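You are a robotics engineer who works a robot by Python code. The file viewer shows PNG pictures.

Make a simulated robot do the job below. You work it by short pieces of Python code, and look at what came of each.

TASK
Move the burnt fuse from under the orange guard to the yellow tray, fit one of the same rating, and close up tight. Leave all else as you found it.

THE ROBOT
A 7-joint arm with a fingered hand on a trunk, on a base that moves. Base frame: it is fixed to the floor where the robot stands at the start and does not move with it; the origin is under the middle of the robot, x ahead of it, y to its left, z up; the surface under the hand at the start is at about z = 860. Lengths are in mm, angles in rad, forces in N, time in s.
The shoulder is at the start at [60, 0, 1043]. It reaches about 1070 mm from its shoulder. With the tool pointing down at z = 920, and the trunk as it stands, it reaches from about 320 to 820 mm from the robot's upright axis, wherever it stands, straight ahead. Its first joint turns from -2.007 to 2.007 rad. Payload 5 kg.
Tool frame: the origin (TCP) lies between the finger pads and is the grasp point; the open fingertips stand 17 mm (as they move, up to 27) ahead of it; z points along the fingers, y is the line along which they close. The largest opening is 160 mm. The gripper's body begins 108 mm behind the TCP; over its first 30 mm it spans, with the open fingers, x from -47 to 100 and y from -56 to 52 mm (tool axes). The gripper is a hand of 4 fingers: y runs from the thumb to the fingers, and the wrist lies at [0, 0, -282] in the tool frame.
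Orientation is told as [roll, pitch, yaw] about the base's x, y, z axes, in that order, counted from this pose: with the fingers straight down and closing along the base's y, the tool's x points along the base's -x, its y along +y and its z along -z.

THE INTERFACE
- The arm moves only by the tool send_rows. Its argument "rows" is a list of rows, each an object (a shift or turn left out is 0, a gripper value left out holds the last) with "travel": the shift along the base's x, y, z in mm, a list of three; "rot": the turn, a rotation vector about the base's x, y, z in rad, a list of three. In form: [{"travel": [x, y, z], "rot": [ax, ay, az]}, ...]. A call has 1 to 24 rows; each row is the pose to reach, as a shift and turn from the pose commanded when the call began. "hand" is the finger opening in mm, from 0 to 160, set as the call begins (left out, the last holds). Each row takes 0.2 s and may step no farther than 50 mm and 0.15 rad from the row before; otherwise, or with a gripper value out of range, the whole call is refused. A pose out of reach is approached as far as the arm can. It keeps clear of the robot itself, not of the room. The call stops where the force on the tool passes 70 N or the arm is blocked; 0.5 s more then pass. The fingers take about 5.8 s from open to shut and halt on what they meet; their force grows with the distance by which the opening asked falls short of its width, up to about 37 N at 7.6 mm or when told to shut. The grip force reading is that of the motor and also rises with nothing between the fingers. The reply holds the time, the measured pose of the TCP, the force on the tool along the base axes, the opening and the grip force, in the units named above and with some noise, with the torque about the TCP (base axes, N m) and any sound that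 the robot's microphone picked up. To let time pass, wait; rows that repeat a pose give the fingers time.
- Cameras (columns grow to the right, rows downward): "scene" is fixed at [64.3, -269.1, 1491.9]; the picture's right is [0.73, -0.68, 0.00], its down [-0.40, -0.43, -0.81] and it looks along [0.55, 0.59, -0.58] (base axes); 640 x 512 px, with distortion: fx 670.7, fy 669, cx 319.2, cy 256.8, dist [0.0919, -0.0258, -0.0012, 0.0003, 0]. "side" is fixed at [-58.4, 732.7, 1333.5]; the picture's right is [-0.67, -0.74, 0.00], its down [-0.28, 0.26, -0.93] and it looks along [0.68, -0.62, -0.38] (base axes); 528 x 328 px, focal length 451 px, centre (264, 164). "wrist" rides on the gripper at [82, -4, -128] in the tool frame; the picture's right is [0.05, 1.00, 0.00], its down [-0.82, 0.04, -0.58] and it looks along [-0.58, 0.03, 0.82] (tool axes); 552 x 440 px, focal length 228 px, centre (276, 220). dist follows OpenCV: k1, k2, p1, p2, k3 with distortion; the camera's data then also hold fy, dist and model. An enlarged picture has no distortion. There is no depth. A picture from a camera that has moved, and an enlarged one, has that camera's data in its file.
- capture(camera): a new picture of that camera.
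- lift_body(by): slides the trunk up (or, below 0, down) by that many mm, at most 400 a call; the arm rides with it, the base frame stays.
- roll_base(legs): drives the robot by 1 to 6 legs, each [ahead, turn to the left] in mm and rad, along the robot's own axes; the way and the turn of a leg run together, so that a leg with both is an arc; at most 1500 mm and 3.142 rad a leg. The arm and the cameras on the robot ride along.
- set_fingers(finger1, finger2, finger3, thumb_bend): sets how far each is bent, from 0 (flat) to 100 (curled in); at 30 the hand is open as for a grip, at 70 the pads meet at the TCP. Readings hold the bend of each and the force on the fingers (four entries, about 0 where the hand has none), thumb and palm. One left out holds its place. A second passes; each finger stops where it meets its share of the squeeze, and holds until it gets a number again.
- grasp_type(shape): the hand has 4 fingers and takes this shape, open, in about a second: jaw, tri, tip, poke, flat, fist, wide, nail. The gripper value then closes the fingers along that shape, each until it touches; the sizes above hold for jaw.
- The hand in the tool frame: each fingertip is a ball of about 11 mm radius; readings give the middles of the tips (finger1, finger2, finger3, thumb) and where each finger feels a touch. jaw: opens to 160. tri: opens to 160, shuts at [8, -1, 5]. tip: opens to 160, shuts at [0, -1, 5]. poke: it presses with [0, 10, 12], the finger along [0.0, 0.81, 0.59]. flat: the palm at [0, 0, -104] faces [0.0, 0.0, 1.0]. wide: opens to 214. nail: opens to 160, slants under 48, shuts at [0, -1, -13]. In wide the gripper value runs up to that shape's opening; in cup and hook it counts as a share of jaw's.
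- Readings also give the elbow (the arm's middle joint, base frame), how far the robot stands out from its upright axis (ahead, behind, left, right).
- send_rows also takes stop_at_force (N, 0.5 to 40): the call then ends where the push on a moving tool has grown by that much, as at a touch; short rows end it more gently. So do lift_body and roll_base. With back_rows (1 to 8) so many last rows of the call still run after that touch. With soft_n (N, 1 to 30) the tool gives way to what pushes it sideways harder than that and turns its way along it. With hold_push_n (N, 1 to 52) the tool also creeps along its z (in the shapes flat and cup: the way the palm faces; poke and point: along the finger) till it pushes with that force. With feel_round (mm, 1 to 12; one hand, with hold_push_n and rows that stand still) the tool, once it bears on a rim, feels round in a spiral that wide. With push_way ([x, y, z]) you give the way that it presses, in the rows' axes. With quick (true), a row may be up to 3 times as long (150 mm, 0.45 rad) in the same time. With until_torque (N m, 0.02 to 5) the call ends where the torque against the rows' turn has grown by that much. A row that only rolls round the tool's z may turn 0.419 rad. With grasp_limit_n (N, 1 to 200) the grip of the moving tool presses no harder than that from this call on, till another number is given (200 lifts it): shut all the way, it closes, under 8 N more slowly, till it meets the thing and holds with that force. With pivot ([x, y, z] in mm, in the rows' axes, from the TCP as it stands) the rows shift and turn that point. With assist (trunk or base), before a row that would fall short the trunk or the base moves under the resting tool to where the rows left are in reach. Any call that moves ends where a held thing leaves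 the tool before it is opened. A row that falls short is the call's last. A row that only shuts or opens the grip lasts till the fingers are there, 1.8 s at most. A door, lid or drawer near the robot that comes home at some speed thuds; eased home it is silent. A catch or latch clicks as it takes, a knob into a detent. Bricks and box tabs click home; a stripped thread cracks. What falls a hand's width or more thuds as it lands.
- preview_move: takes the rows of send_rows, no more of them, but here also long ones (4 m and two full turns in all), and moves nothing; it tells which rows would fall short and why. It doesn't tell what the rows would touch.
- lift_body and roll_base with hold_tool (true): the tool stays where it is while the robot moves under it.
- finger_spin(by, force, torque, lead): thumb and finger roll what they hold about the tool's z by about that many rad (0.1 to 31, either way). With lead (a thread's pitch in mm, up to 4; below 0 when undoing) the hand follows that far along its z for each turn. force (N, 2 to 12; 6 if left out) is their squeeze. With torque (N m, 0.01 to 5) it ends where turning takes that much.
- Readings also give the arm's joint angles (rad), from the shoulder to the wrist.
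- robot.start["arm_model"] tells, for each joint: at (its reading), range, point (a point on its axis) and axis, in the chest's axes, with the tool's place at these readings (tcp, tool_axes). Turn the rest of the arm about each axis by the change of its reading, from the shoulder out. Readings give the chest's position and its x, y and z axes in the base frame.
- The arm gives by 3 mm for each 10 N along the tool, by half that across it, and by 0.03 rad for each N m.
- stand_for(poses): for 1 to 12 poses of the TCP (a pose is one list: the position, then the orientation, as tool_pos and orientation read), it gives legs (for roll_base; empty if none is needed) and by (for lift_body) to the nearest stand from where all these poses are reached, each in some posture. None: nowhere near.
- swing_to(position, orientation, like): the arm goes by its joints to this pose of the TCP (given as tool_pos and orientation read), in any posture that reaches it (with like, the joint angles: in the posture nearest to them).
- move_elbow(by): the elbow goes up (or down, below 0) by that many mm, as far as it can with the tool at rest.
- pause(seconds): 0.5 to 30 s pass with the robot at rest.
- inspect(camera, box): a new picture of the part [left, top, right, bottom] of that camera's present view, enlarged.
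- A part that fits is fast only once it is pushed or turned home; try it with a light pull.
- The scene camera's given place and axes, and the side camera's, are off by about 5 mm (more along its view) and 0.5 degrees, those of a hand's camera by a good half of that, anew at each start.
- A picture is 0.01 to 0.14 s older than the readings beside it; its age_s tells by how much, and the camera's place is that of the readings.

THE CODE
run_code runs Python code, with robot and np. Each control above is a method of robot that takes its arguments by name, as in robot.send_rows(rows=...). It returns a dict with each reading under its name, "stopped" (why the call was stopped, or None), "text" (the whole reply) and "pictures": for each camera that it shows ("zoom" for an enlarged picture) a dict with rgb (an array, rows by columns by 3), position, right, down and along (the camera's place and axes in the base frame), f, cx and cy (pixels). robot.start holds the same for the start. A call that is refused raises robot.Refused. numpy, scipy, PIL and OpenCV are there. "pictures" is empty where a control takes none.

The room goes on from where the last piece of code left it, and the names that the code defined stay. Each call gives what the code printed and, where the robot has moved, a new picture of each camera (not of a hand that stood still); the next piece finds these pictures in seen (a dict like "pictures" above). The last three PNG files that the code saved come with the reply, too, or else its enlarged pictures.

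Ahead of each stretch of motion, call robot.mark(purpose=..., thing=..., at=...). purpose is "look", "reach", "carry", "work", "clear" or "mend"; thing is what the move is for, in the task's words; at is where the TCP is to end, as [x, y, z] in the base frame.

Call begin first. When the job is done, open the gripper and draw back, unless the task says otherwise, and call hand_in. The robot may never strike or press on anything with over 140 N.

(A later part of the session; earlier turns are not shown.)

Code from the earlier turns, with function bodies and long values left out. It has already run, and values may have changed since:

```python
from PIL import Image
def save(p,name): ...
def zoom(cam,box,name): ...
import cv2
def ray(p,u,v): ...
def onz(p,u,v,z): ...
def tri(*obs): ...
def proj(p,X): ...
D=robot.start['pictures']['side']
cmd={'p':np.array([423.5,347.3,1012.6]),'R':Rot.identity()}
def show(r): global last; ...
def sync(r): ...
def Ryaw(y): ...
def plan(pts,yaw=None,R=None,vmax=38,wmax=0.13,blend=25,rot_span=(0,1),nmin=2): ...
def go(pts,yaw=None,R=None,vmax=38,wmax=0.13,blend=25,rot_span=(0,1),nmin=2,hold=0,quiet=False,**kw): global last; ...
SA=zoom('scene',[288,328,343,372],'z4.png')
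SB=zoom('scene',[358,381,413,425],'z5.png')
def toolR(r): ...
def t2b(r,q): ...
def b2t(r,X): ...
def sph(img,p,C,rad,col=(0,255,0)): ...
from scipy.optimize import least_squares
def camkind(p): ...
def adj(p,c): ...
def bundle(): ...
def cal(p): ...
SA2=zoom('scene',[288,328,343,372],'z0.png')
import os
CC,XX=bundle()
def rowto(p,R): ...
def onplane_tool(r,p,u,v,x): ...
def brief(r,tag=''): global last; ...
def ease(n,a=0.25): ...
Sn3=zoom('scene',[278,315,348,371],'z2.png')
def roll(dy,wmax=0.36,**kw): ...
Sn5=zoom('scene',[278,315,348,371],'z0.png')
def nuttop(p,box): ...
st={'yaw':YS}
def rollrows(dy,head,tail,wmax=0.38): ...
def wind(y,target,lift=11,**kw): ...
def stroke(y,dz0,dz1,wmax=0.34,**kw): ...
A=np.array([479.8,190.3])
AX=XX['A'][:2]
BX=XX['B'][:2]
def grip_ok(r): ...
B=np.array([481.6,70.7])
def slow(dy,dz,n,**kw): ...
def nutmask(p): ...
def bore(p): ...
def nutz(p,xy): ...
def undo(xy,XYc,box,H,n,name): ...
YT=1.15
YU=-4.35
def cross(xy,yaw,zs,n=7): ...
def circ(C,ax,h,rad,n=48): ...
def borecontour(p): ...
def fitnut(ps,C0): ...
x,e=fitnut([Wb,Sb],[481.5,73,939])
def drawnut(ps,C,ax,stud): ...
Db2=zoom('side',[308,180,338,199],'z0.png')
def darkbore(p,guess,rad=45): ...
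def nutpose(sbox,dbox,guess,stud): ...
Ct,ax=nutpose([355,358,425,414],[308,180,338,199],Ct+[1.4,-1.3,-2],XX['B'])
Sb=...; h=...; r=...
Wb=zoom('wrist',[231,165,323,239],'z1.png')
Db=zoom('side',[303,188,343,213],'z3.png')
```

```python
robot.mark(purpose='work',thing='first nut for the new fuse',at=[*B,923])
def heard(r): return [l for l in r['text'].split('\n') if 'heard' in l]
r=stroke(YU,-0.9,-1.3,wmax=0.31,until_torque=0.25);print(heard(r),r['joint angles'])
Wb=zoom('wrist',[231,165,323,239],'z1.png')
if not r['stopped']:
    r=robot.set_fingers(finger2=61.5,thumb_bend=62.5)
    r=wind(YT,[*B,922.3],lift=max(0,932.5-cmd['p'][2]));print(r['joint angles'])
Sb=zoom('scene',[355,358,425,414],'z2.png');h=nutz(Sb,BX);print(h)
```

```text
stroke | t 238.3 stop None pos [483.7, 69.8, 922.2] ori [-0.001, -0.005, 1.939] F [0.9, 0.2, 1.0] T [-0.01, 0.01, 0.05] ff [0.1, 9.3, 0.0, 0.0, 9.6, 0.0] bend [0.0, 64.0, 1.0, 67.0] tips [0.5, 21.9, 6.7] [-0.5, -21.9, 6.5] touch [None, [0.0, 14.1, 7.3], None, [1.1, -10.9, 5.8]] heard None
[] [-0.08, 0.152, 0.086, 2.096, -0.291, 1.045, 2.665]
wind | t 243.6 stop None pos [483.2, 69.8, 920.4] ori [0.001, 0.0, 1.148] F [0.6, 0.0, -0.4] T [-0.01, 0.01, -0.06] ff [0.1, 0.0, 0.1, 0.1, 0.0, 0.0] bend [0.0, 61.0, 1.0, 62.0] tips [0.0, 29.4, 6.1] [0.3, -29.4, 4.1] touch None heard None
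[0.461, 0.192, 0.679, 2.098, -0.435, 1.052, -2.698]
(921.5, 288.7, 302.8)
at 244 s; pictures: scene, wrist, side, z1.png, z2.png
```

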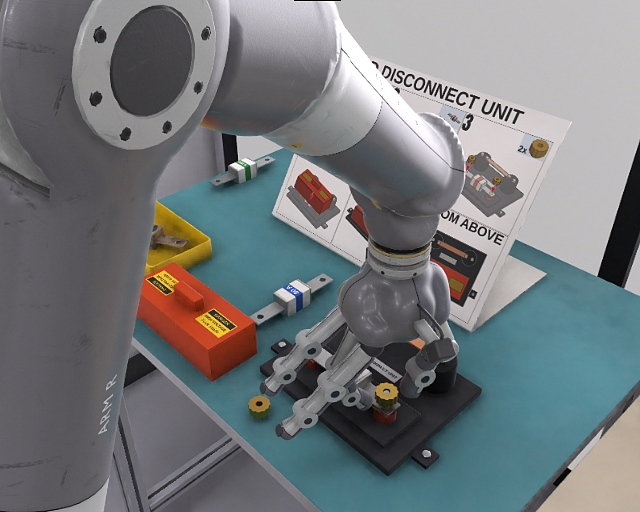

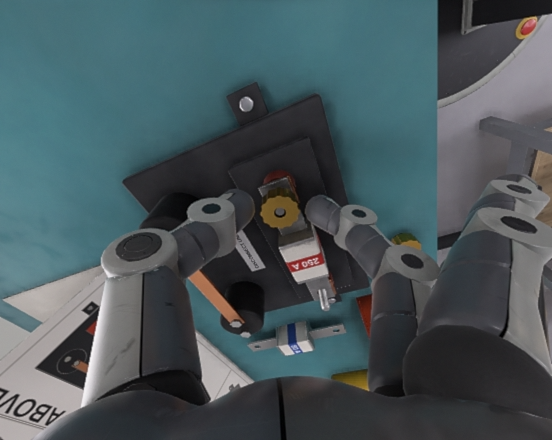

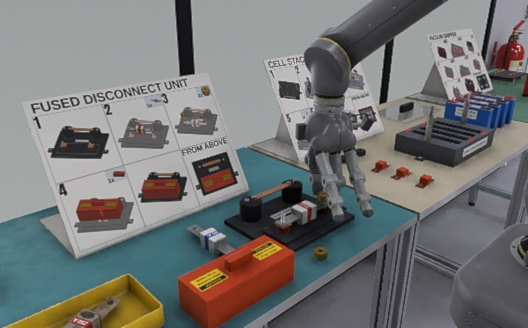

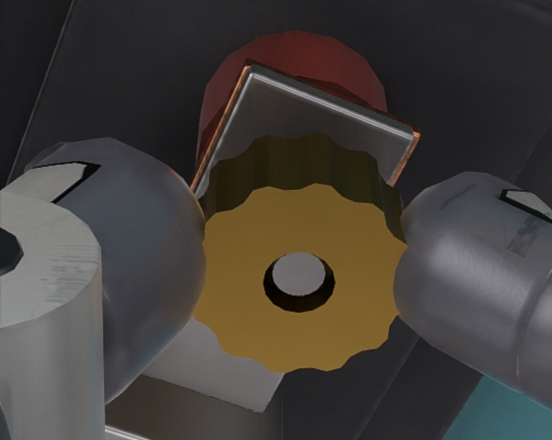

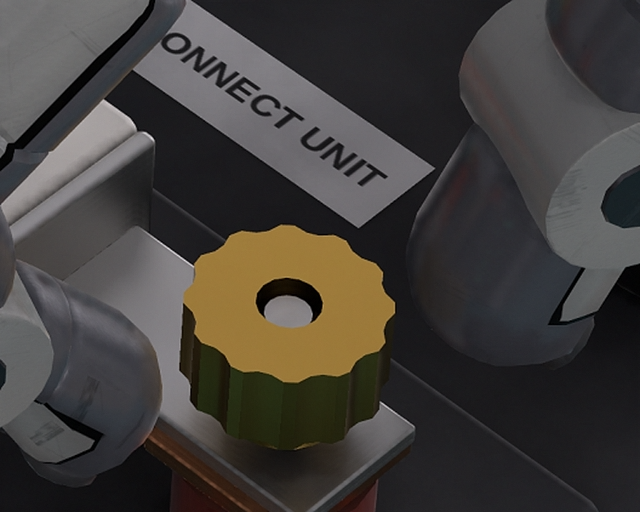

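```python
cmd['p']=cmd['p']+[1.0,-0.6,-1.2]
HB=[921.5]
def doup(xy,XYc,box,H,n,name):
    for k in range(n):
        robot.mark(purpose='work',thing=name,at=[float(xy[0]),float(xy[1]),float(max(920.3,H[-1]))])
        r=robot.set_fingers(finger2=66.7,thumb_bend=66.3); brief(r,'grip')
        if not grip_ok(r): break
        dz=max(920.3,H[-1]-0.3)-cmd['p'][2]; dz=float(np.clip(dz,-1.0,0))
        r=stroke(YU,dz/2,dz,until_torque=0.25);print(heard(r))
        if r['stopped']: break
        r=robot.set_fingers(finger2=61.5,thumb_bend=62.5)
        r=wind(YT,[*xy,max(920.3,H[-1]-1.1+1.0)],lift=max(0,932.5-cmd['p'][2]))
        Sb=zoom('scene',box,f'z{k%3+1}.png'); h=nutz(Sb,XYc); print('NUT',h,r['joint angles'])
        if r['stopped'] or h is None: break
        H.append(h[0])
        if abs(H[-2]-H[-1]-1.09)>0.35: break
    print(H)
doup(B,BX,[355,358,425,414],HB,3,'first nut for the new fuse')
```

```text
grip | t 244.7 stop None pos [481.5, 70.0, 920.7] ori [0.002, -0.002, 1.145] F [0.2, 0.6, 2.1] T [0.04, 0.03, -0.01] ff [0.0, 11.3, 0.0, 0.0, 11.9, 0.0] bend [0.0, 64.0, 1.0, 67.0] tips [-0.7, 21.4, 7.8] [-0.3, -21.9, 5.2] touch [None, [1.2, 13.7, 8.0], None, [-0.7, -12.3, 5.2]] heard None
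stroke | t 249.2 stop None pos [481.8, 70.0, 920.9] ori [0.002, -0.001, 1.928] F [0.2, -0.7, 2.3] T [-0.01, -0.06, 0.06] ff [0.1, 9.2, 0.1, 0.0, 10.0, 0.0] bend [0.0, 64.0, 1.0, 64.0] tips [-0.3, 21.7, 7.2] [0.4, -22.2, 2.8] touch [None, [-0.8, 14.1, 7.6], None, [0.8, -11.8, 3.7]] heard None
[]
wind | t 254.4 stop None pos [480.3, 70.4, 923.4] ori [0.003, -0.002, 1.149] F [0.5, 0.2, -0.3] T [-0.03, -0.01, 0.01] ff [0.0, 0.0, 0.1, 0.0, 0.0, 0.1] bend [0.0, 61.0, 1.0, 61.0] tips [-0.3, 28.6, 6.7] [-0.3, -28.7, 4.4] touch None heard None
NUT (920.62, 288.3, 307.8) [0.356, 0.171, 0.56, 2.103, -0.393, 1.049, -2.735]
grip | t 255.7 stop None pos [482.1, 69.9, 921.5] ori [0.003, -0.004, 1.147] F [4.6, -2.1, 1.4] T [0.05, 0.06, -0.07] ff [0.0, 11.8, 0.0, 0.0, 16.0, 0.1] bend [0.0, 64.0, 1.0, 66.0] tips [0.6, 21.5, 8.1] [-0.5, -20.9, 5.2] touch [None, [0.5, 13.9, 7.8], None, [-1.0, -12.2, 4.0]] heard None
stroke | t 260.0 stop None pos [482.5, 71.0, 920.7] ori [0.003, -0.001, 1.929] F [3.6, 1.8, 0.3] T [-0.06, 0.07, 0.03] ff [0.0, 11.5, 0.0, 0.1, 15.0, 0.0] bend [0.0, 64.0, 1.0, 66.0] tips [0.4, 21.9, 7.8] [0.1, -20.6, 3.9] touch [None, [0.8, 13.7, 7.4], None, [-1.0, -10.5, 4.0]] heard None
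[]
wind | t 265.4 stop None pos [482.0, 70.8, 921.9] ori [0.002, 0.0, 1.156] F [0.8, 0.5, -0.3] T [0.01, 0.02, -0.02] ff [0.0, 0.0, 0.0, 0.1, 0.0, 0.0] bend [0.0, 60.0, 1.0, 62.0] tips [-0.2, 28.2, 7.2] [0.6, -28.6, 4.2] touch None heard None
NUT (919.45, 287.9, 314.4) [0.284, 0.173, 0.483, 2.096, -0.38, 1.047, -2.749]
grip | t 266.5 stop None pos [481.6, 70.7, 922.2] ori [0.004, -0.002, 1.154] F [0.1, 0.4, 3.3] T [0.01, 0.04, 0.01] ff [0.1, 12.0, 0.0, 0.0, 12.1, 0.1] bend [0.0, 64.0, 1.0, 66.0] tips [0.3, 20.8, 7.9] [0.2, -21.9, 4.8] touch [None, [-0.4, 12.8, 7.9], None, [1.2, -12.0, 5.1]] heard None
stroke | t 271.0 stop None pos [481.2, 71.0, 920.0] ori [0.004, -0.002, 1.932] F [-2.4, -0.5, -0.4] T [0.05, 0.05, 0.07] ff [0.1, 7.0, 0.1, 0.0, 5.3, 0.1] bend [0.0, 65.0, 1.0, 62.0] tips [-0.1, 19.9, 6.0] [0.1, -23.8, 0.9] touch [None, [-1.0, 11.1, 6.0], None, [1.0, -14.3, 2.4]] heard None
[]
wind | t 276.2 stop None pos [481.1, 70.6, 921.4] ori [0.002, 0.001, 1.15] F [0.8, 0.3, -1.0] T [0.0, -0.02, 0.0] ff [0.1, 0.0, 0.0, 0.0, 0.0, 0.0] bend [0.0, 61.0, 1.0, 62.0] tips [0.8, 29.7, 5.7] [-0.1, -28.9, 3.8] touch None heard None
NUT (918.35, 287.3, 320.6) [0.244, 0.164, 0.442, 2.101, -0.37, 1.045, -2.754]
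[921.5, 920.62, 919.45, 918.35]
at 276 s; pictures: scene, wrist, side, z1.png, z2.png, z3.png
```

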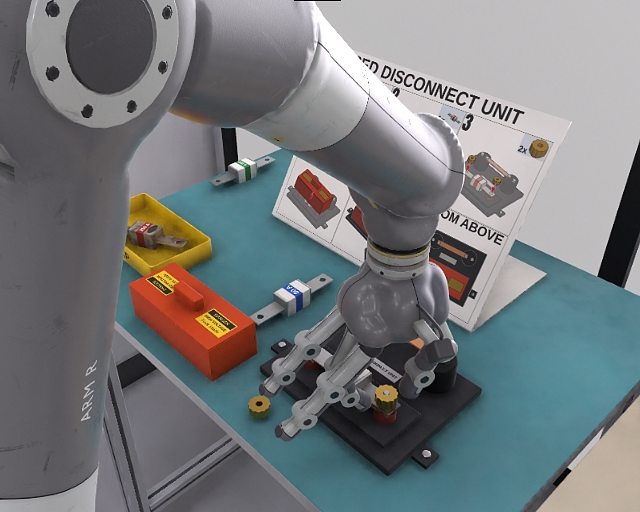

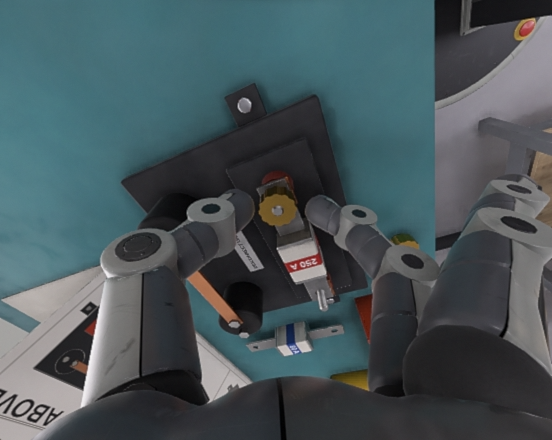

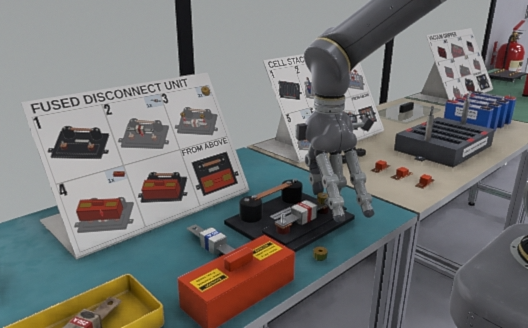

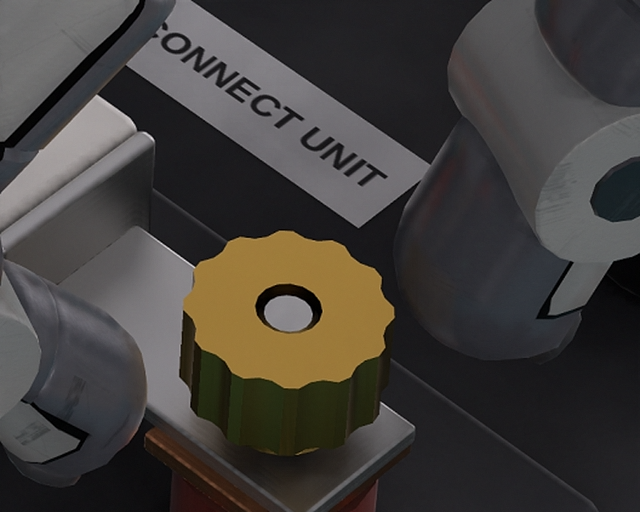

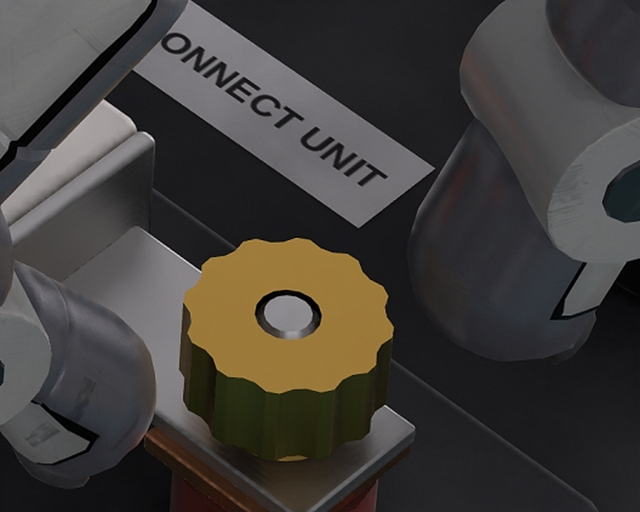

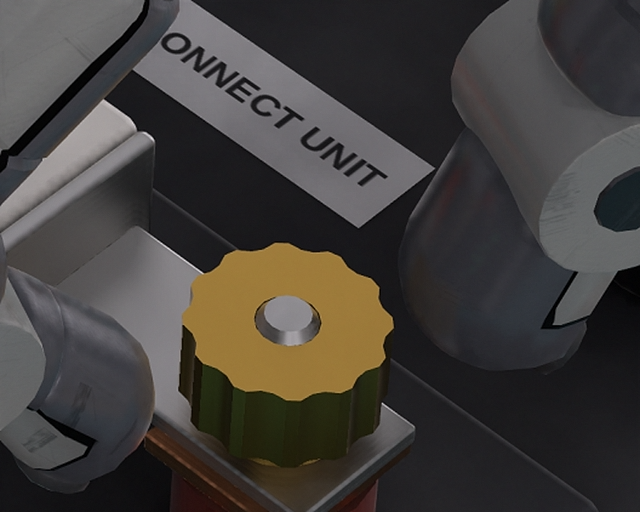

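```python
def turn(steps,**kw):
    c=np.cumsum(steps)
    r=robot.send_rows(rows=[{'rot':[0,0,float(a)]} for a in c],**kw)
    if r['stopped']:
        ym=r['orientation'][2]; st['yaw']=ym+2*np.pi*round((st['yaw']+c[-1]/2-ym)/(2*np.pi))
    else: st['yaw']+=c[-1]
    cmd['R']=Ryaw(st['yaw']);brief(r,'turn');print(st['yaw'],heard(r));return r
robot.mark(purpose='work',thing='first nut for the new fuse',at=[*B,920.3])
r=robot.set_fingers(finger2=66.8,thumb_bend=66.4); brief(r,'grip')
W1b=zoom('wrist',[231,172,323,246],'z1.png')
if grip_ok(r):
    r=turn([-0.08,-0.18]+[-0.28]*7+[-0.22,-0.16]+[-0.12]*13,until_torque=0.16)
W2b=zoom('wrist',[231,172,323,246],'z2.png')
Sb=zoom('scene',[358,381,413,425],'z3.png');print(nutz(Sb,BX))
```

```text
grip | t 277.5 stop None pos [482.0, 69.0, 922.0] ori [0.002, 0.001, 1.146] F [4.3, -1.5, 0.0] T [0.01, 0.09, 0.01] ff [0.1, 10.8, 0.0, 0.0, 15.9, 0.0] bend [0.0, 64.0, 1.0, 65.0] tips [0.8, 21.7, 7.5] [-0.6, -20.5, 4.2] touch [None, [1.6, 13.9, 7.6], None, [-0.3, -12.5, 3.8]] heard None
turn | t 282.7 stop None pos [481.0, 69.8, 922.2] ori [0.003, 0.0, -3.018] F [0.8, -3.0, 2.4] T [-0.03, 0.0, 0.01] ff [0.0, 8.1, 0.1, 0.0, 5.8, 0.0] bend [0.0, 64.0, 1.0, 62.0] tips [-0.3, 21.6, 9.4] [-0.3, -21.2, -1.0] touch [None, [-1.4, 12.8, 8.2], None, [0.7, -13.2, 6.4]] heard None
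-3.010000000000002 []
(918.01, 331.0, 143.5)
at 283 s; pictures: scene, wrist, side, z1.png, z2.png, z3.png
```

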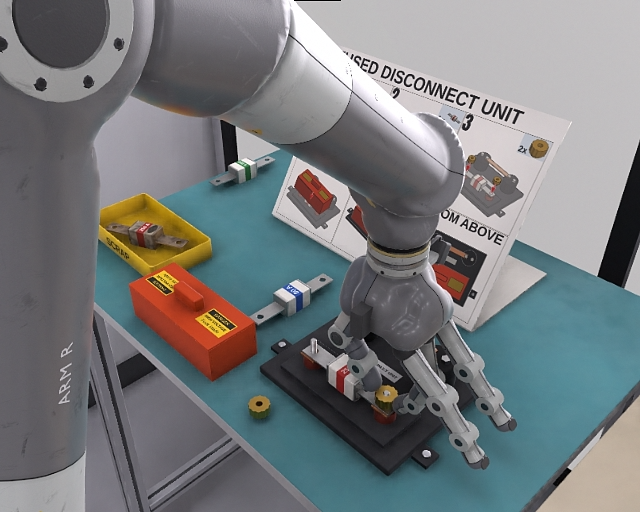

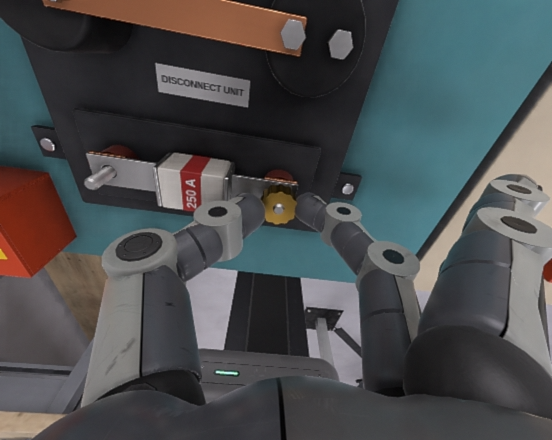

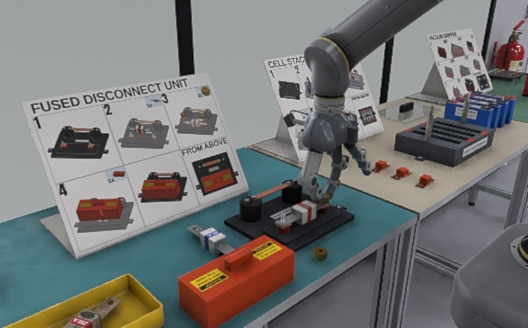

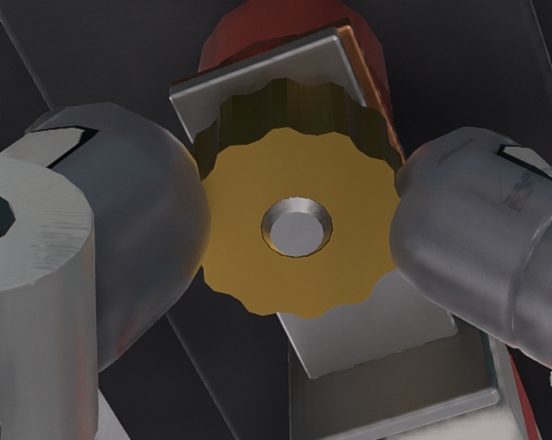

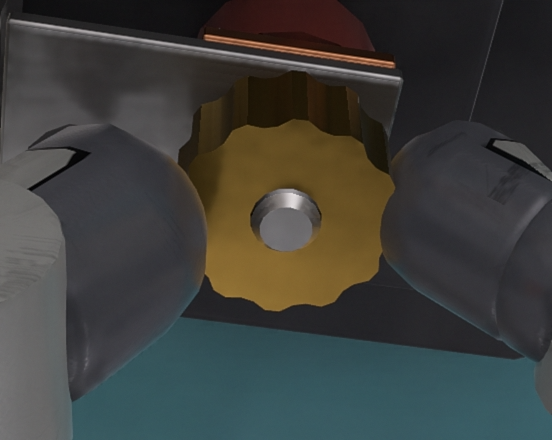

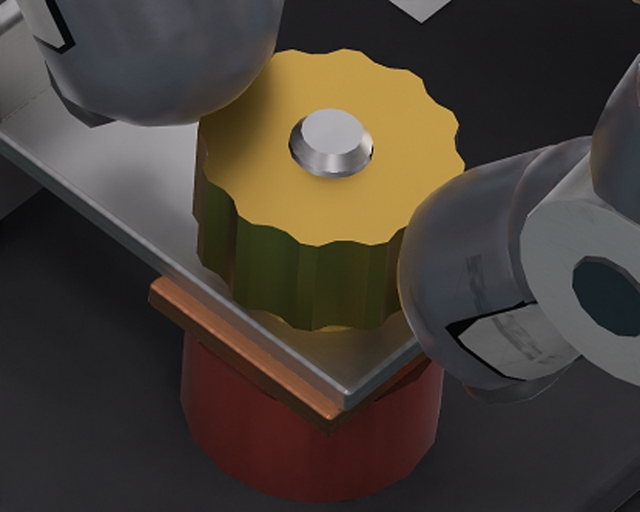

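```python
Sb0=Sb
r=turn([-0.06]+[-0.1]*2,until_torque=0.16)
Sb=zoom('scene',[358,381,413,425],'z0.png');print(nutz(Sb,BX))
W2b=zoom('wrist',[231,172,323,246],'z2.png')
Image.fromarray(np.hstack([p['rgb'][20:380,170:500] for p in (SB,Sb0,Sb)]).astype(np.uint8)).save('z1.png');os.remove('z0.png')
```

```text
turn | t 283.7 stop None pos [481.3, 72.8, 922.5] ori [0.0, 0.003, 3.006] F [-0.5, 3.0, 8.7] T [0.13, -0.04, 0.04] ff [0.0, 5.5, 0.1, 0.0, 12.5, 0.1] bend [0.0, 63.0, 1.0, 66.0] tips [-0.4, 24.4, 6.2] [0.3, -18.3, 3.2] touch [None, [-0.6, 16.5, 7.6], None, [2.4, -9.3, 8.0]] heard None
-3.2700000000000022 []
(917.99, 330.7, 143.7)
at 284 s; pictures: scene, wrist, side, z2.png, z1.png
```

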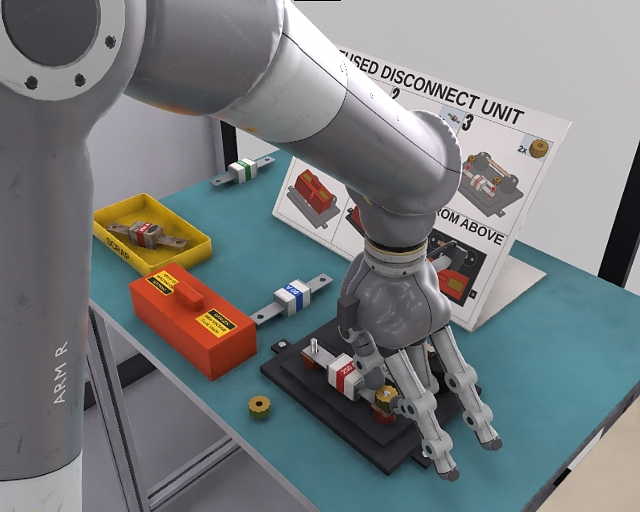

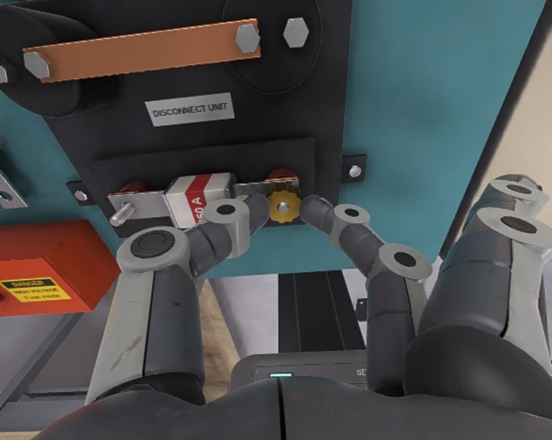

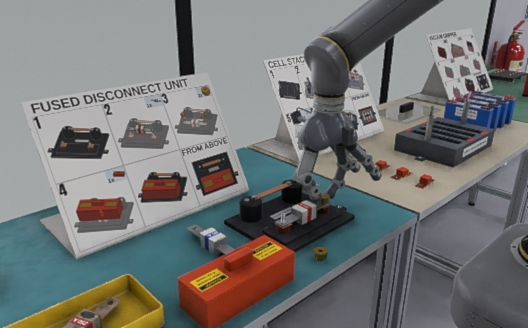

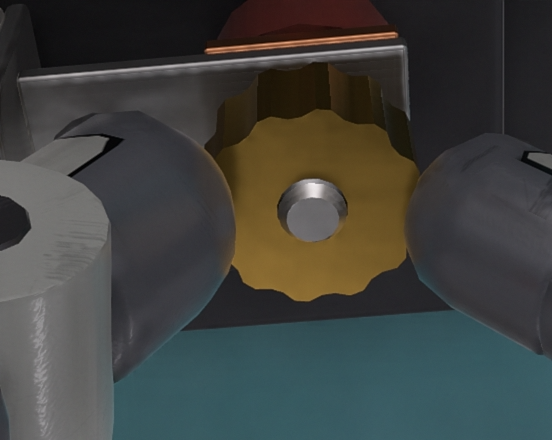

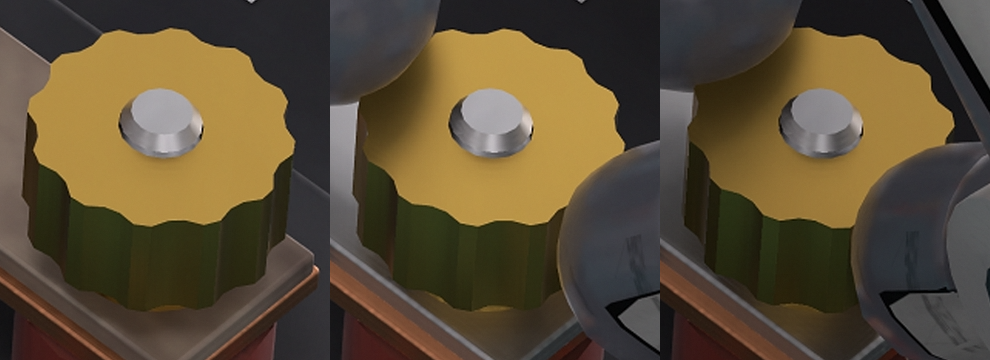

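```python
robot.mark(purpose='work',thing='first nut for the new fuse',at=[*B,918.5])
r=go([[*B,932]],vmax=8,quiet=True)
r=robot.set_fingers(finger2=61.5,thumb_bend=62.5);brief(r,'open')
r=wind(-0.85,[*B,917.6],lift=0)
r=robot.set_fingers(finger2=66.8,thumb_bend=66.4); brief(r,'grip')
W1b=zoom('wrist',[231,172,323,246],'z1.png')
if grip_ok(r):
    r=turn([-0.04]+[-0.07]*19,until_torque=0.16)
W2b=zoom('wrist',[231,172,323,246],'z2.png')
Sb=zoom('scene',[358,381,413,425],'z3.png');print(nutz(Sb,BX))
```

```text
2 rows stopped in row 2: the held thing left the tool; the commanded pose is now the measured one [482.2, 71.4, 931.0] [0.006, 0.0, 3.01] [0.4, -0.3, -0.2] 127.5
open | t 285.5 stop None pos [482.2, 71.5, 931.0] ori [0.006, 0.0, 3.012] F [-0.5, 0.1, -0.7] T [0.02, -0.01, 0.02] ff [0.0, 0.0, 0.1, 0.0, 0.1, 0.0] bend [0.0, 61.0, 1.0, 62.0] tips [0.3, 28.1, 6.9] [-0.4, -28.2, 4.3] touch None heard None
wind | t 288.0 stop None pos [482.1, 69.3, 918.0] ori [0.004, 0.0, -0.854] F [-0.4, 0.0, -0.5] T [0.0, -0.01, 0.02] ff [0.0, 0.0, 0.0, 0.0, 0.0, 0.0] bend [0.0, 61.0, 1.0, 62.0] tips [0.3, 28.1, 6.9] [-0.4, -28.2, 4.3] touch None heard None
grip | t 289.1 stop None pos [482.5, 69.2, 918.5] ori [0.008, -0.002, -0.86] F [0.4, -1.9, 2.5] T [0.09, -0.15, -0.13] ff [0.0, 12.1, 0.0, 0.1, 12.6, 0.1] bend [0.0, 64.0, 1.0, 66.0] tips [-0.2, 21.7, 8.3] [0.1, -21.1, 4.4] touch [None, [3.9, 16.1, 12.4], None, [-1.3, -11.5, 5.2]] heard None
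turn | t 294.4 stop None pos [481.0, 71.2, 919.1] ori [0.001, -0.001, -2.223] F [-2.5, 2.3, 1.3] T [0.08, 0.09, -0.05] ff [0.0, 6.1, 0.1, 0.0, 9.2, 0.1] bend [0.0, 64.0, 1.0, 70.0] tips [0.0, 22.3, 7.4] [-0.2, -21.0, 8.7] touch [None, [0.2, 14.0, 6.0], None, [-1.2, -11.4, 8.7]] heard None
-2.2200000000000006 []
(917.94, 331.0, 144.1)
at 294 s; pictures: scene, wrist, side, z1.png, z2.png, z3.png
```

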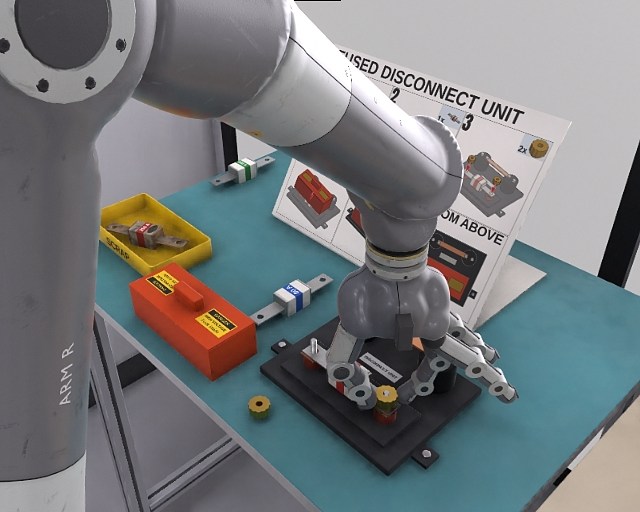

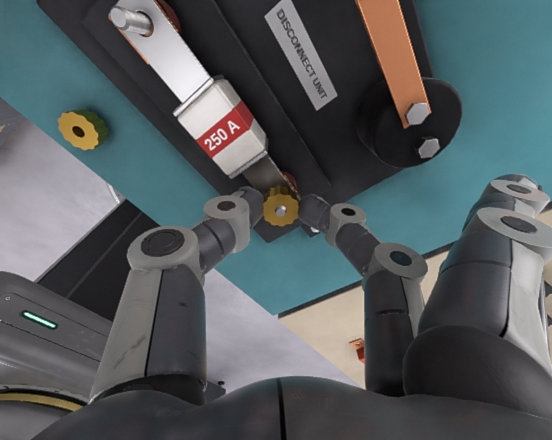

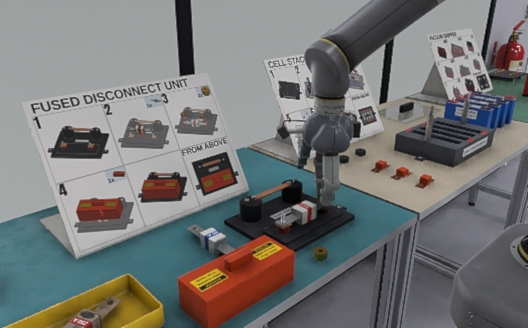

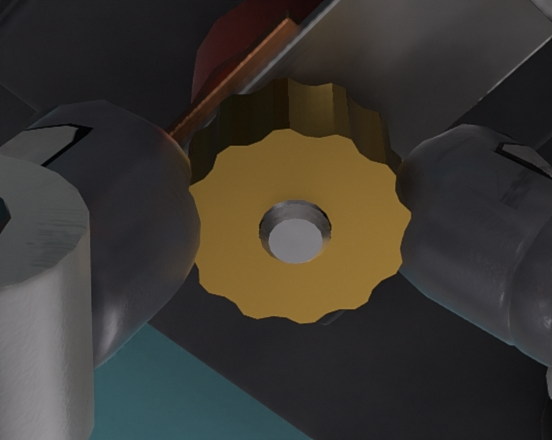

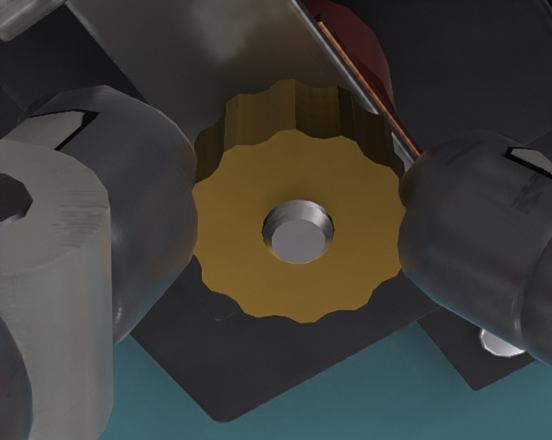

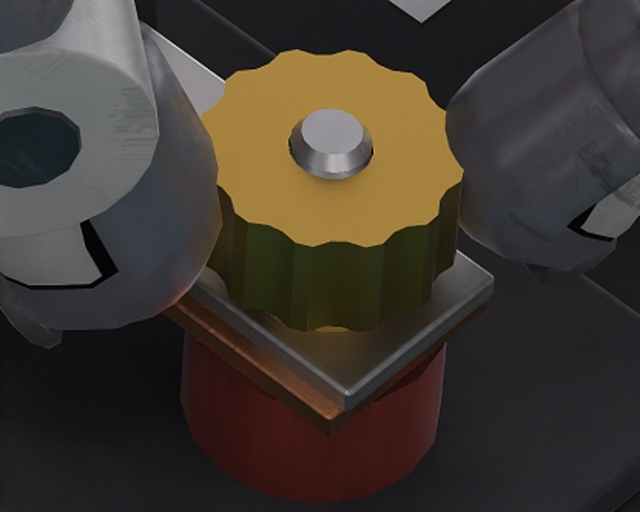

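```python
from scipy.ndimage import map_coordinates
def outline(p,xy,z0=917.6,n=720):
    q=cal(p);a=np.asarray(p['rgb']).astype(float);ch=a[...,0]-a[...,2]
    th=np.linspace(0,2*np.pi,n,endpoint=False);rr=np.arange(10.0,15.0,0.02);out=[]
    M=np.stack([q['right'],q['down'],q['along']],1)
    for t in th:
        X=np.stack([xy[0]+rr*np.cos(t),xy[1]+rr*np.sin(t),0*rr+z0],1);c=(X-q['position'])@M
        s=map_coordinates(ch,[q['cy']+q['f']*c[:,1]/c[:,2],q['cx']+q['f']*c[:,0]/c[:,2]],order=1)
        hi=s[40:70].mean();lo=s[185:205].mean()
        if hi<85 or hi-lo<55: continue
        k=70+np.argmax(s[70:]<(hi+lo)/2);out.append((t,rr[k]))
    return np.array(out)
def nutfit(p,xy,z0=917.6,fixed=None):
    o=outline(p,xy,z0);t,r_=o.T
    d=np.array([*xy,z0])-cal(p)['position'];az=np.arctan2(d[1],d[0]);k=np.hypot(d[0],d[1])/-d[2]
    Am=np.stack([np.ones_like(t),np.cos(t-az)*k,np.sin(t-az),np.cos(12*t),np.sin(12*t),np.cos(24*t),np.sin(24*t)],1)
    w=np.abs(np.cos(t-az))>0.5
    w0=w.copy()
    for _ in range(4):
        c=np.linalg.lstsq(Am[w],r_[w],rcond=None)[0];e=r_-Am@c;w=w0&(np.abs(e)<max(0.12,2.5*e[w].std()))
    return dict(z=round(z0+c[1],3),r=round(c[0],2),lat=round(c[2],2),ang=round(float(np.degrees(np.arctan2(c[4],c[3]))/12),1),n=int(w.sum()),sd=round(e[w].std(),3))
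Sb2=Sb
for p in (SB,Sb0,Sb2): print(nutfit(p,BX))
for p in (SA,SA2,Sn3,Sn5): print(nutfit(p,AX,917.8))
```

```text
{'z': np.float64(917.718), 'r': np.float64(12.55), 'lat': np.float64(0.09), 'ang': 4.5, 'n': 480, 'sd': np.float64(0.058)}
{'z': np.float64(917.691), 'r': np.float64(12.55), 'lat': np.float64(0.09), 'ang': 3.2, 'n': 388, 'sd': np.float64(0.058)}
{'z': np.float64(917.592), 'r': np.float64(12.55), 'lat': np.float64(0.1), 'ang': 1.1, 'n': 469, 'sd': np.float64(0.052)}
{'z': np.float64(917.908), 'r': np.float64(12.56), 'lat': np.float64(0.13), 'ang': 4.6, 'n': 475, 'sd': np.float64(0.059)}
{'z': np.float64(917.633), 'r': np.float64(12.29), 'lat': np.float64(0.18), 'ang': 1.0, 'n': 152, 'sd': np.float64(0.042)}
{'z': np.float64(917.83), 'r': np.float64(12.59), 'lat': np.float64(0.08), 'ang': -5.3, 'n': 480, 'sd': np.float64(0.054)}
{'z': np.float64(918.207), 'r': np.float64(12.6), 'lat': np.float64(0.07), 'ang': 11.8, 'n': 468, 'sd': np.float64(0.083)}
at 294 s; pictures: none, as the robot has not moved
```

```python
Sa=zoom('scene',[225,378,295,434],'z0.png');NA=onz(cal(Sa),*bore(Sa),879.4)[:2];print(NA)
robot.mark(purpose='clear',thing='first nut for the new fuse',at=[*B,944])
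r=robot.set_fingers(finger2=60,thumb_bend=61);brief(r,'open')
r=go([[*B,944]],vmax=16,quiet=True)
robot.mark(purpose='reach',thing='second nut for the new fuse',at=[*NA,880.5])
r=cross(NA,YT,[938,924,909,899,895]);print(r['joint angles'])
Wb=zoom('wrist',[231,165,323,239],'z1.png')
b=onz(cal(Wb),*bore(Wb),879.3);print(b,b2t(r,b))
Sb=zoom('scene',[358,381,413,425],'z3.png');print(nutfit(Sb,BX))
```

```text
[387.785 185.744]
open | t 295.6 stop None pos [480.5, 70.8, 918.8] ori [0.002, -0.001, -2.223] F [-0.5, 0.3, 0.5] T [-0.01, 0.02, -0.03] ff [0.0, 0.0, 0.0, 0.1, 0.0, 0.0] bend [0.0, 60.0, 1.0, 60.0] tips [-0.4, 30.7, 7.1] [0.1, -32.1, 3.2] touch None heard None
2 rows None [481.9, 70.7, 946.1] [0.002, 0.001, -2.223] [0.7, -0.8, 0.1] 144.6
cross | t 300.5 stop None pos [386.6, 184.6, 895.3] ori [0.005, 0.0, 1.145] F [0.1, 0.0, 0.6] T [0.03, 0.01, 0.01] ff [0.0, 0.1, 0.0, 0.0, 0.0, 0.0] bend [0.0, 60.0, 1.0, 61.0] tips [-0.4, 30.7, 7.1] [0.5, -31.0, 3.9] touch None heard None
[-0.283, 0.079, 0.236, 2.276, -0.264, 0.925, -2.429]
[387.158 184.952 879.3  ] [-0.551 -0.443 15.998]
{'z': np.float64(917.684), 'r': np.float64(12.55), 'lat': np.float64(0.1), 'ang': 1.3, 'n': 476, 'sd': np.float64(0.056)}
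at 301 s; pictures: scene, wrist, side, z0.png, z1.png, z3.png
```

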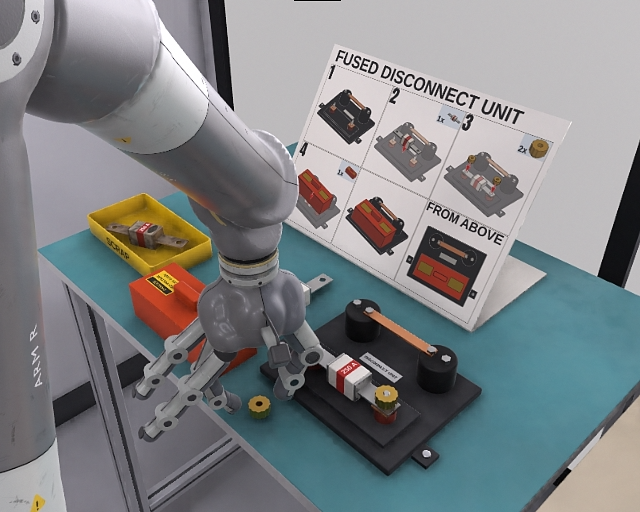

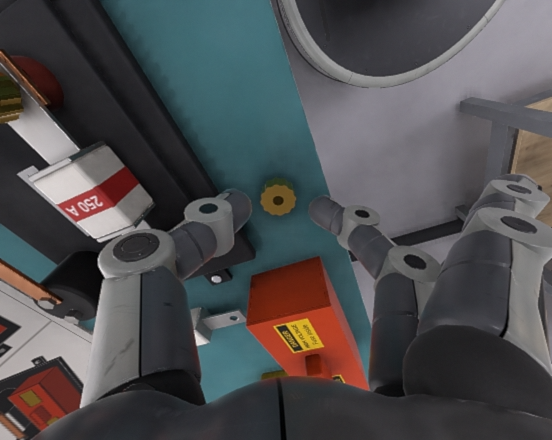

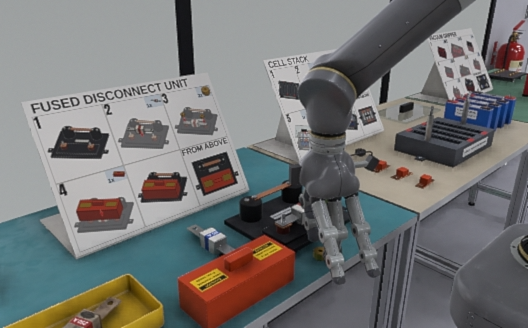

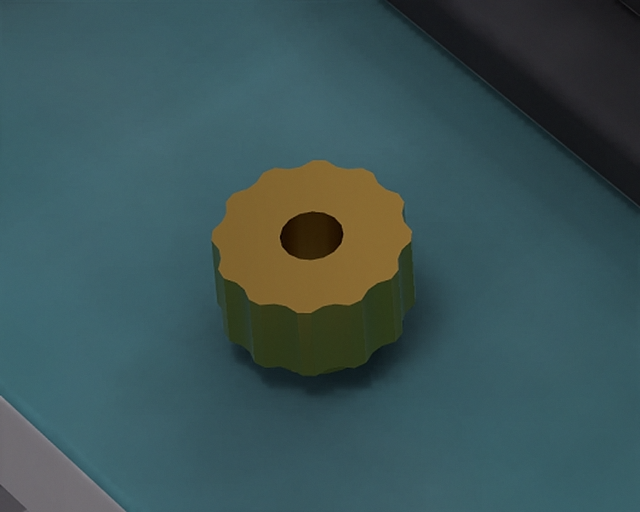

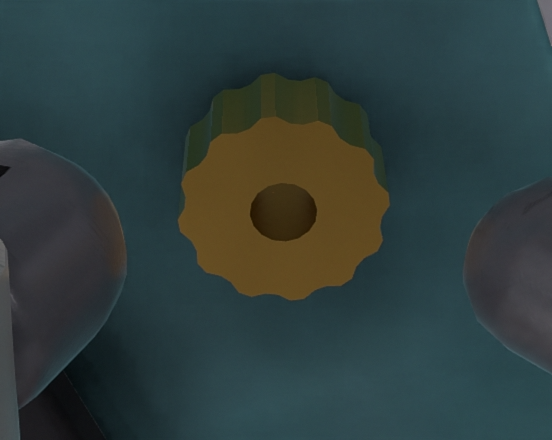

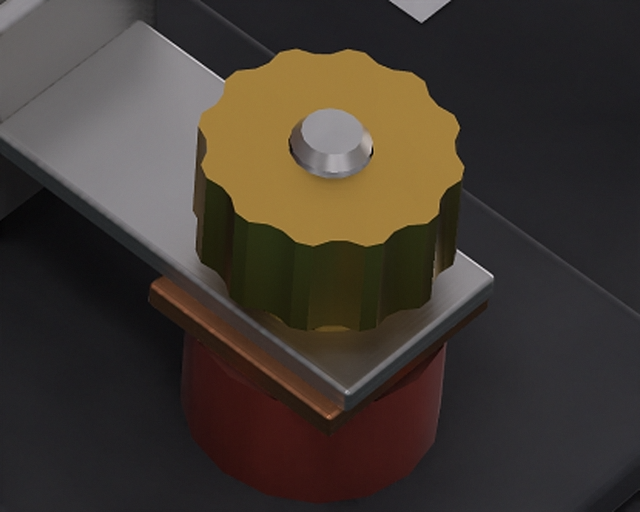

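```python
r=go([[*NA,880.3]],vmax=8,quiet=True)
r=robot.set_fingers(finger2=66.6,thumb_bend=66.3); brief(r,'grip')
if grip_ok(r):
    robot.mark(purpose='carry',thing='second nut for the new fuse',at=[*A,924])
    r=go([[*NA,955],[481,190.4,955],[481,190.4,941.5]],vmax=22,blend=25,quiet=True);brief(r,'above');print(r['joint angles'])
    g=np.array([*AX,940.]);u=proj(cal(D),g-[0,0,9]);DBA=[int(u[0]-15),int(u[1]-9),int(u[0]+15),int(u[1]+10)];SBA=[280,305,350,361]
    try: Ct,ax=nutpose(SBA,DBA,g,XX['A'])
    except Exception as e: print('err',e)
```

```text
2 rows None [386.1, 184.1, 880.5] [0.005, 0.0, 1.145] [0.3, 0.1, -0.5] 144.6
grip | t 302.5 stop None pos [386.6, 184.1, 880.9] ori [0.005, -0.002, 1.145] F [-0.1, -0.5, 1.3] T [-0.01, 0.0, 0.01] ff [0.1, 11.1, 0.0, 0.0, 11.5, 0.0] bend [0.0, 64.0, 1.0, 66.0] tips [0.4, 22.3, 7.4] [-0.2, -20.7, 5.2] touch [None, [1.4, 13.7, 6.6], None, [-1.0, -11.6, 4.9]] heard None
11 rows None [479.9, 190.9, 942.3] [0.005, 0.0, 1.145] [0.4, 0.2, -0.5] 135.7
above | t 305.0 stop None pos [479.9, 190.9, 942.3] ori [0.005, 0.0, 1.145] F [0.4, 0.2, -0.5] T [-0.04, 0.01, -0.04] ff [0.0, 11.8, 0.0, 0.0, 11.8, 0.1] bend [0.0, 64.0, 1.0, 67.0] tips [0.4, 22.3, 7.4] [-0.2, -20.7, 5.2] touch [None, [0.8, 13.9, 7.0], None, [-1.3, -10.8, 5.4]] heard None
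[-0.239, 0.204, 0.202, 1.972, -0.354, 1.14, -2.562]
top [482.2 193.6 938.6] [1.4, 1.4] axis [-0.001  0.014  1.   ] bottom-stud [1.944 2.804 1.109]
at 305 s; pictures: scene, wrist, side, z1.png, z2.png, z3.png
```

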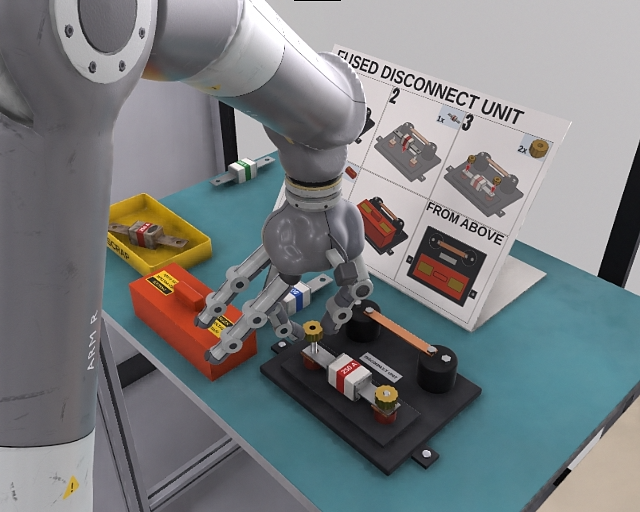

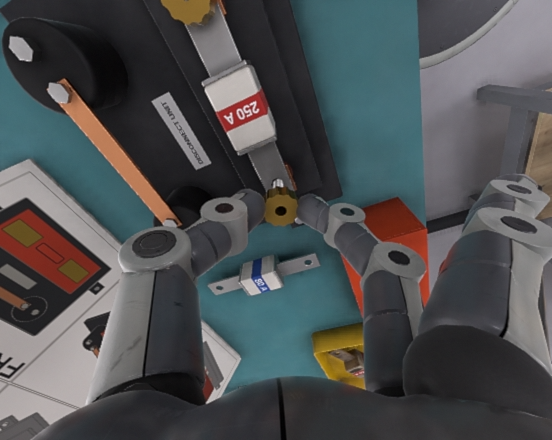

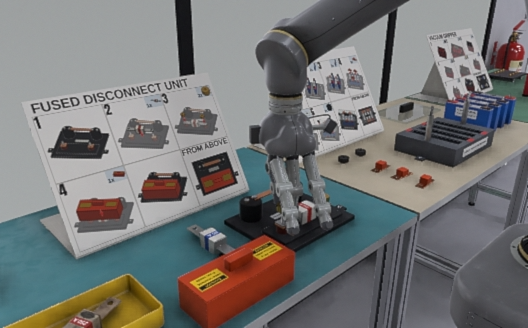

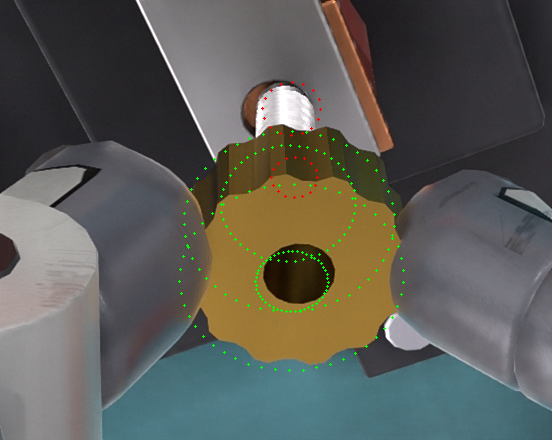

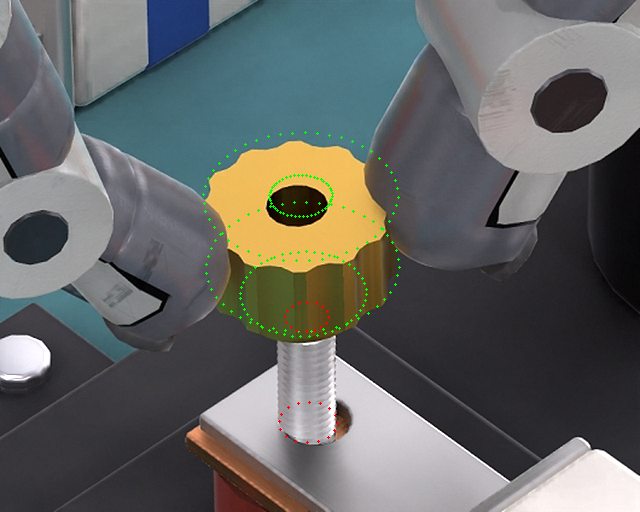

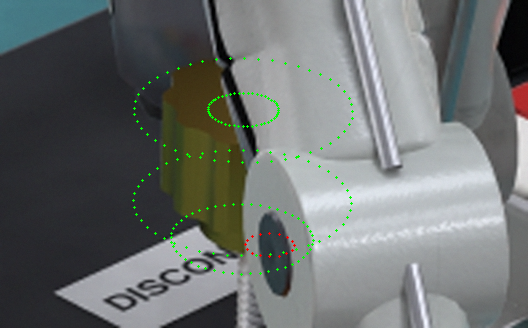

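```python
Sb=zoom('scene',SBA,'z0.png');Db=zoom('side',DBA,'z0.png');Wb=zoom('wrist',[231,165,323,239],'z0.png')
for z in (938,939,940,941,942):
    X=onz(cal(Sb),*bore(Sb),z);print(X,proj(cal(Db),X),proj(cal(Wb),X),bore(Wb))
zs=np.arange(935,945,0.1);z=zs[np.argmin([abs(proj(cal(Db),onz(cal(Sb),*bore(Sb),z))[0]-267) for z in zs])]
Ct=onz(cal(Sb),*bore(Sb),z);print(Ct,Ct-17.5*ax-XX['A']);drawnut([Wb,Sb,Db],Ct,ax,XX['A'])
```

```text
[480.925 193.018 938.   ] [253.946 115.95 ] [299.77  271.409] (298.568115234375, 273.1755065917969)
[480.174 192.183 939.   ] [263.555 108.46 ] [303.49  268.394] (298.568115234375, 273.1755065917969)
[479.424 191.348 940.   ] [273.171 100.963] [307.279 265.325] (298.568115234375, 273.1755065917969)
[478.673 190.513 941.   ] [282.796  93.46 ] [311.139 262.198] (298.568115234375, 273.1755065917969)
[477.922 189.678 942.   ] [292.43  85.95] [315.07  259.013] (298.568115234375, 273.1755065917969)
[479.874 191.849 939.4  ] [-0.382  1.053  1.909]
at 305 s; pictures: z1.png, z2.png, z3.png
```

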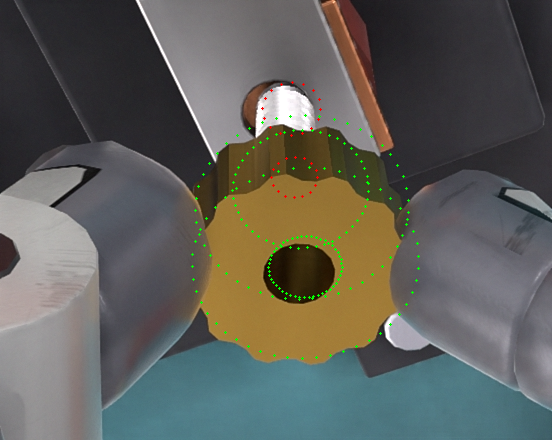

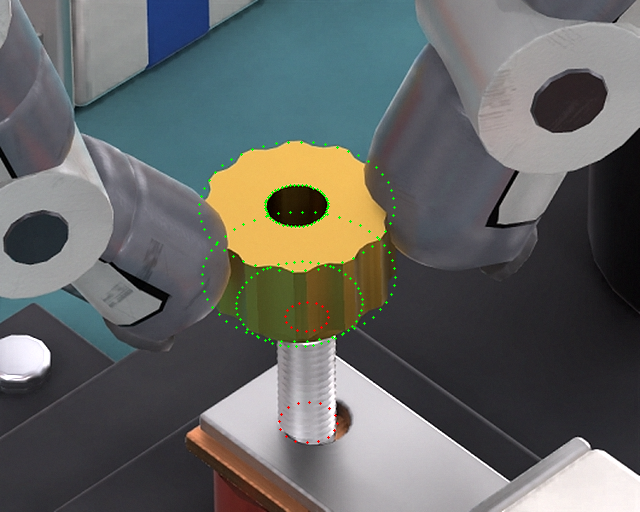

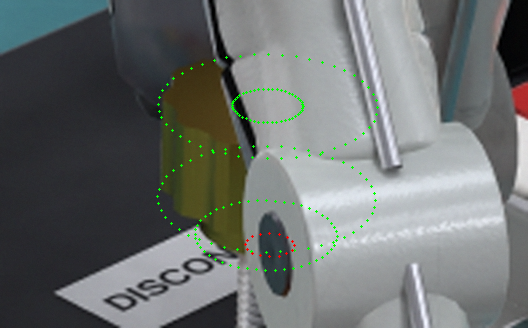

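```python
r=go([cmd['p']+[0.3,-0.9,-1.2],cmd['p']+[0.3,-0.9,-6.5]],vmax=2,blend=0.5,quiet=True);brief(r)
Sb=zoom('scene',SBA,'z2.png');h=nutz(Sb,AX);print(h)
if r['contact_force'][2]<2.5 and h[0]<935:
    r=go([cmd['p']+[0,0,-11]],vmax=3,quiet=True);brief(r);print(heard(r))
    Sb=zoom('scene',SBA,'z2.png');h=nutz(Sb,AX);print(h)
Wb=zoom('wrist',[231,165,323,239],'z1.png')
print(fitnut([Wb,Sb],np.array([*AX,h[0]])),cmd['p'])
```

```text
5 rows None [480.5, 188.9, 935.3] [0.005, 0.0, 1.145] [-0.3, -0.3, -0.5] 135.1
 | t 306.3 stop None pos [480.5, 188.9, 935.3] ori [0.005, 0.0, 1.145] F [-0.3, -0.3, -0.5] T [-0.01, 0.0, 0.0] ff [0.0, 12.1, 0.0, 0.0, 11.7, 0.1] bend [0.0, 64.0, 1.0, 67.0] tips [0.4, 22.3, 7.4] [-0.2, -20.7, 5.2] touch [None, [0.4, 14.3, 6.7], None, [-1.0, -10.9, 4.5]] heard None
(933.68, 306.1, 241.2)
5 rows None [481.3, 188.6, 925.5] [0.007, -0.001, 1.146] [-1.9, 0.7, 0.8] 136.2
 | t 307.8 stop None pos [481.3, 188.6, 925.5] ori [0.007, -0.001, 1.146] F [-1.9, 0.7, 0.8] T [0.04, 0.05, -0.03] ff [0.0, 5.6, 0.0, 0.0, 3.1, 0.0] bend [0.0, 64.0, 1.0, 66.0] tips [0.4, 22.3, 7.4] [-0.7, -22.1, 4.8] touch [None, [1.1, 14.2, 7.3], None, [-0.4, -11.1, 4.7]] heard None
[]
(922.82, 305.5, 300.9)
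(array([480.97 , 190.614, 922.129,   0.01 ,  -0.063,   4.07 ]), np.float64(0.38704837285215415)) [481.3 189.5 924. ]
at 308 s; pictures: scene, wrist, side, z2.png, z1.png
```

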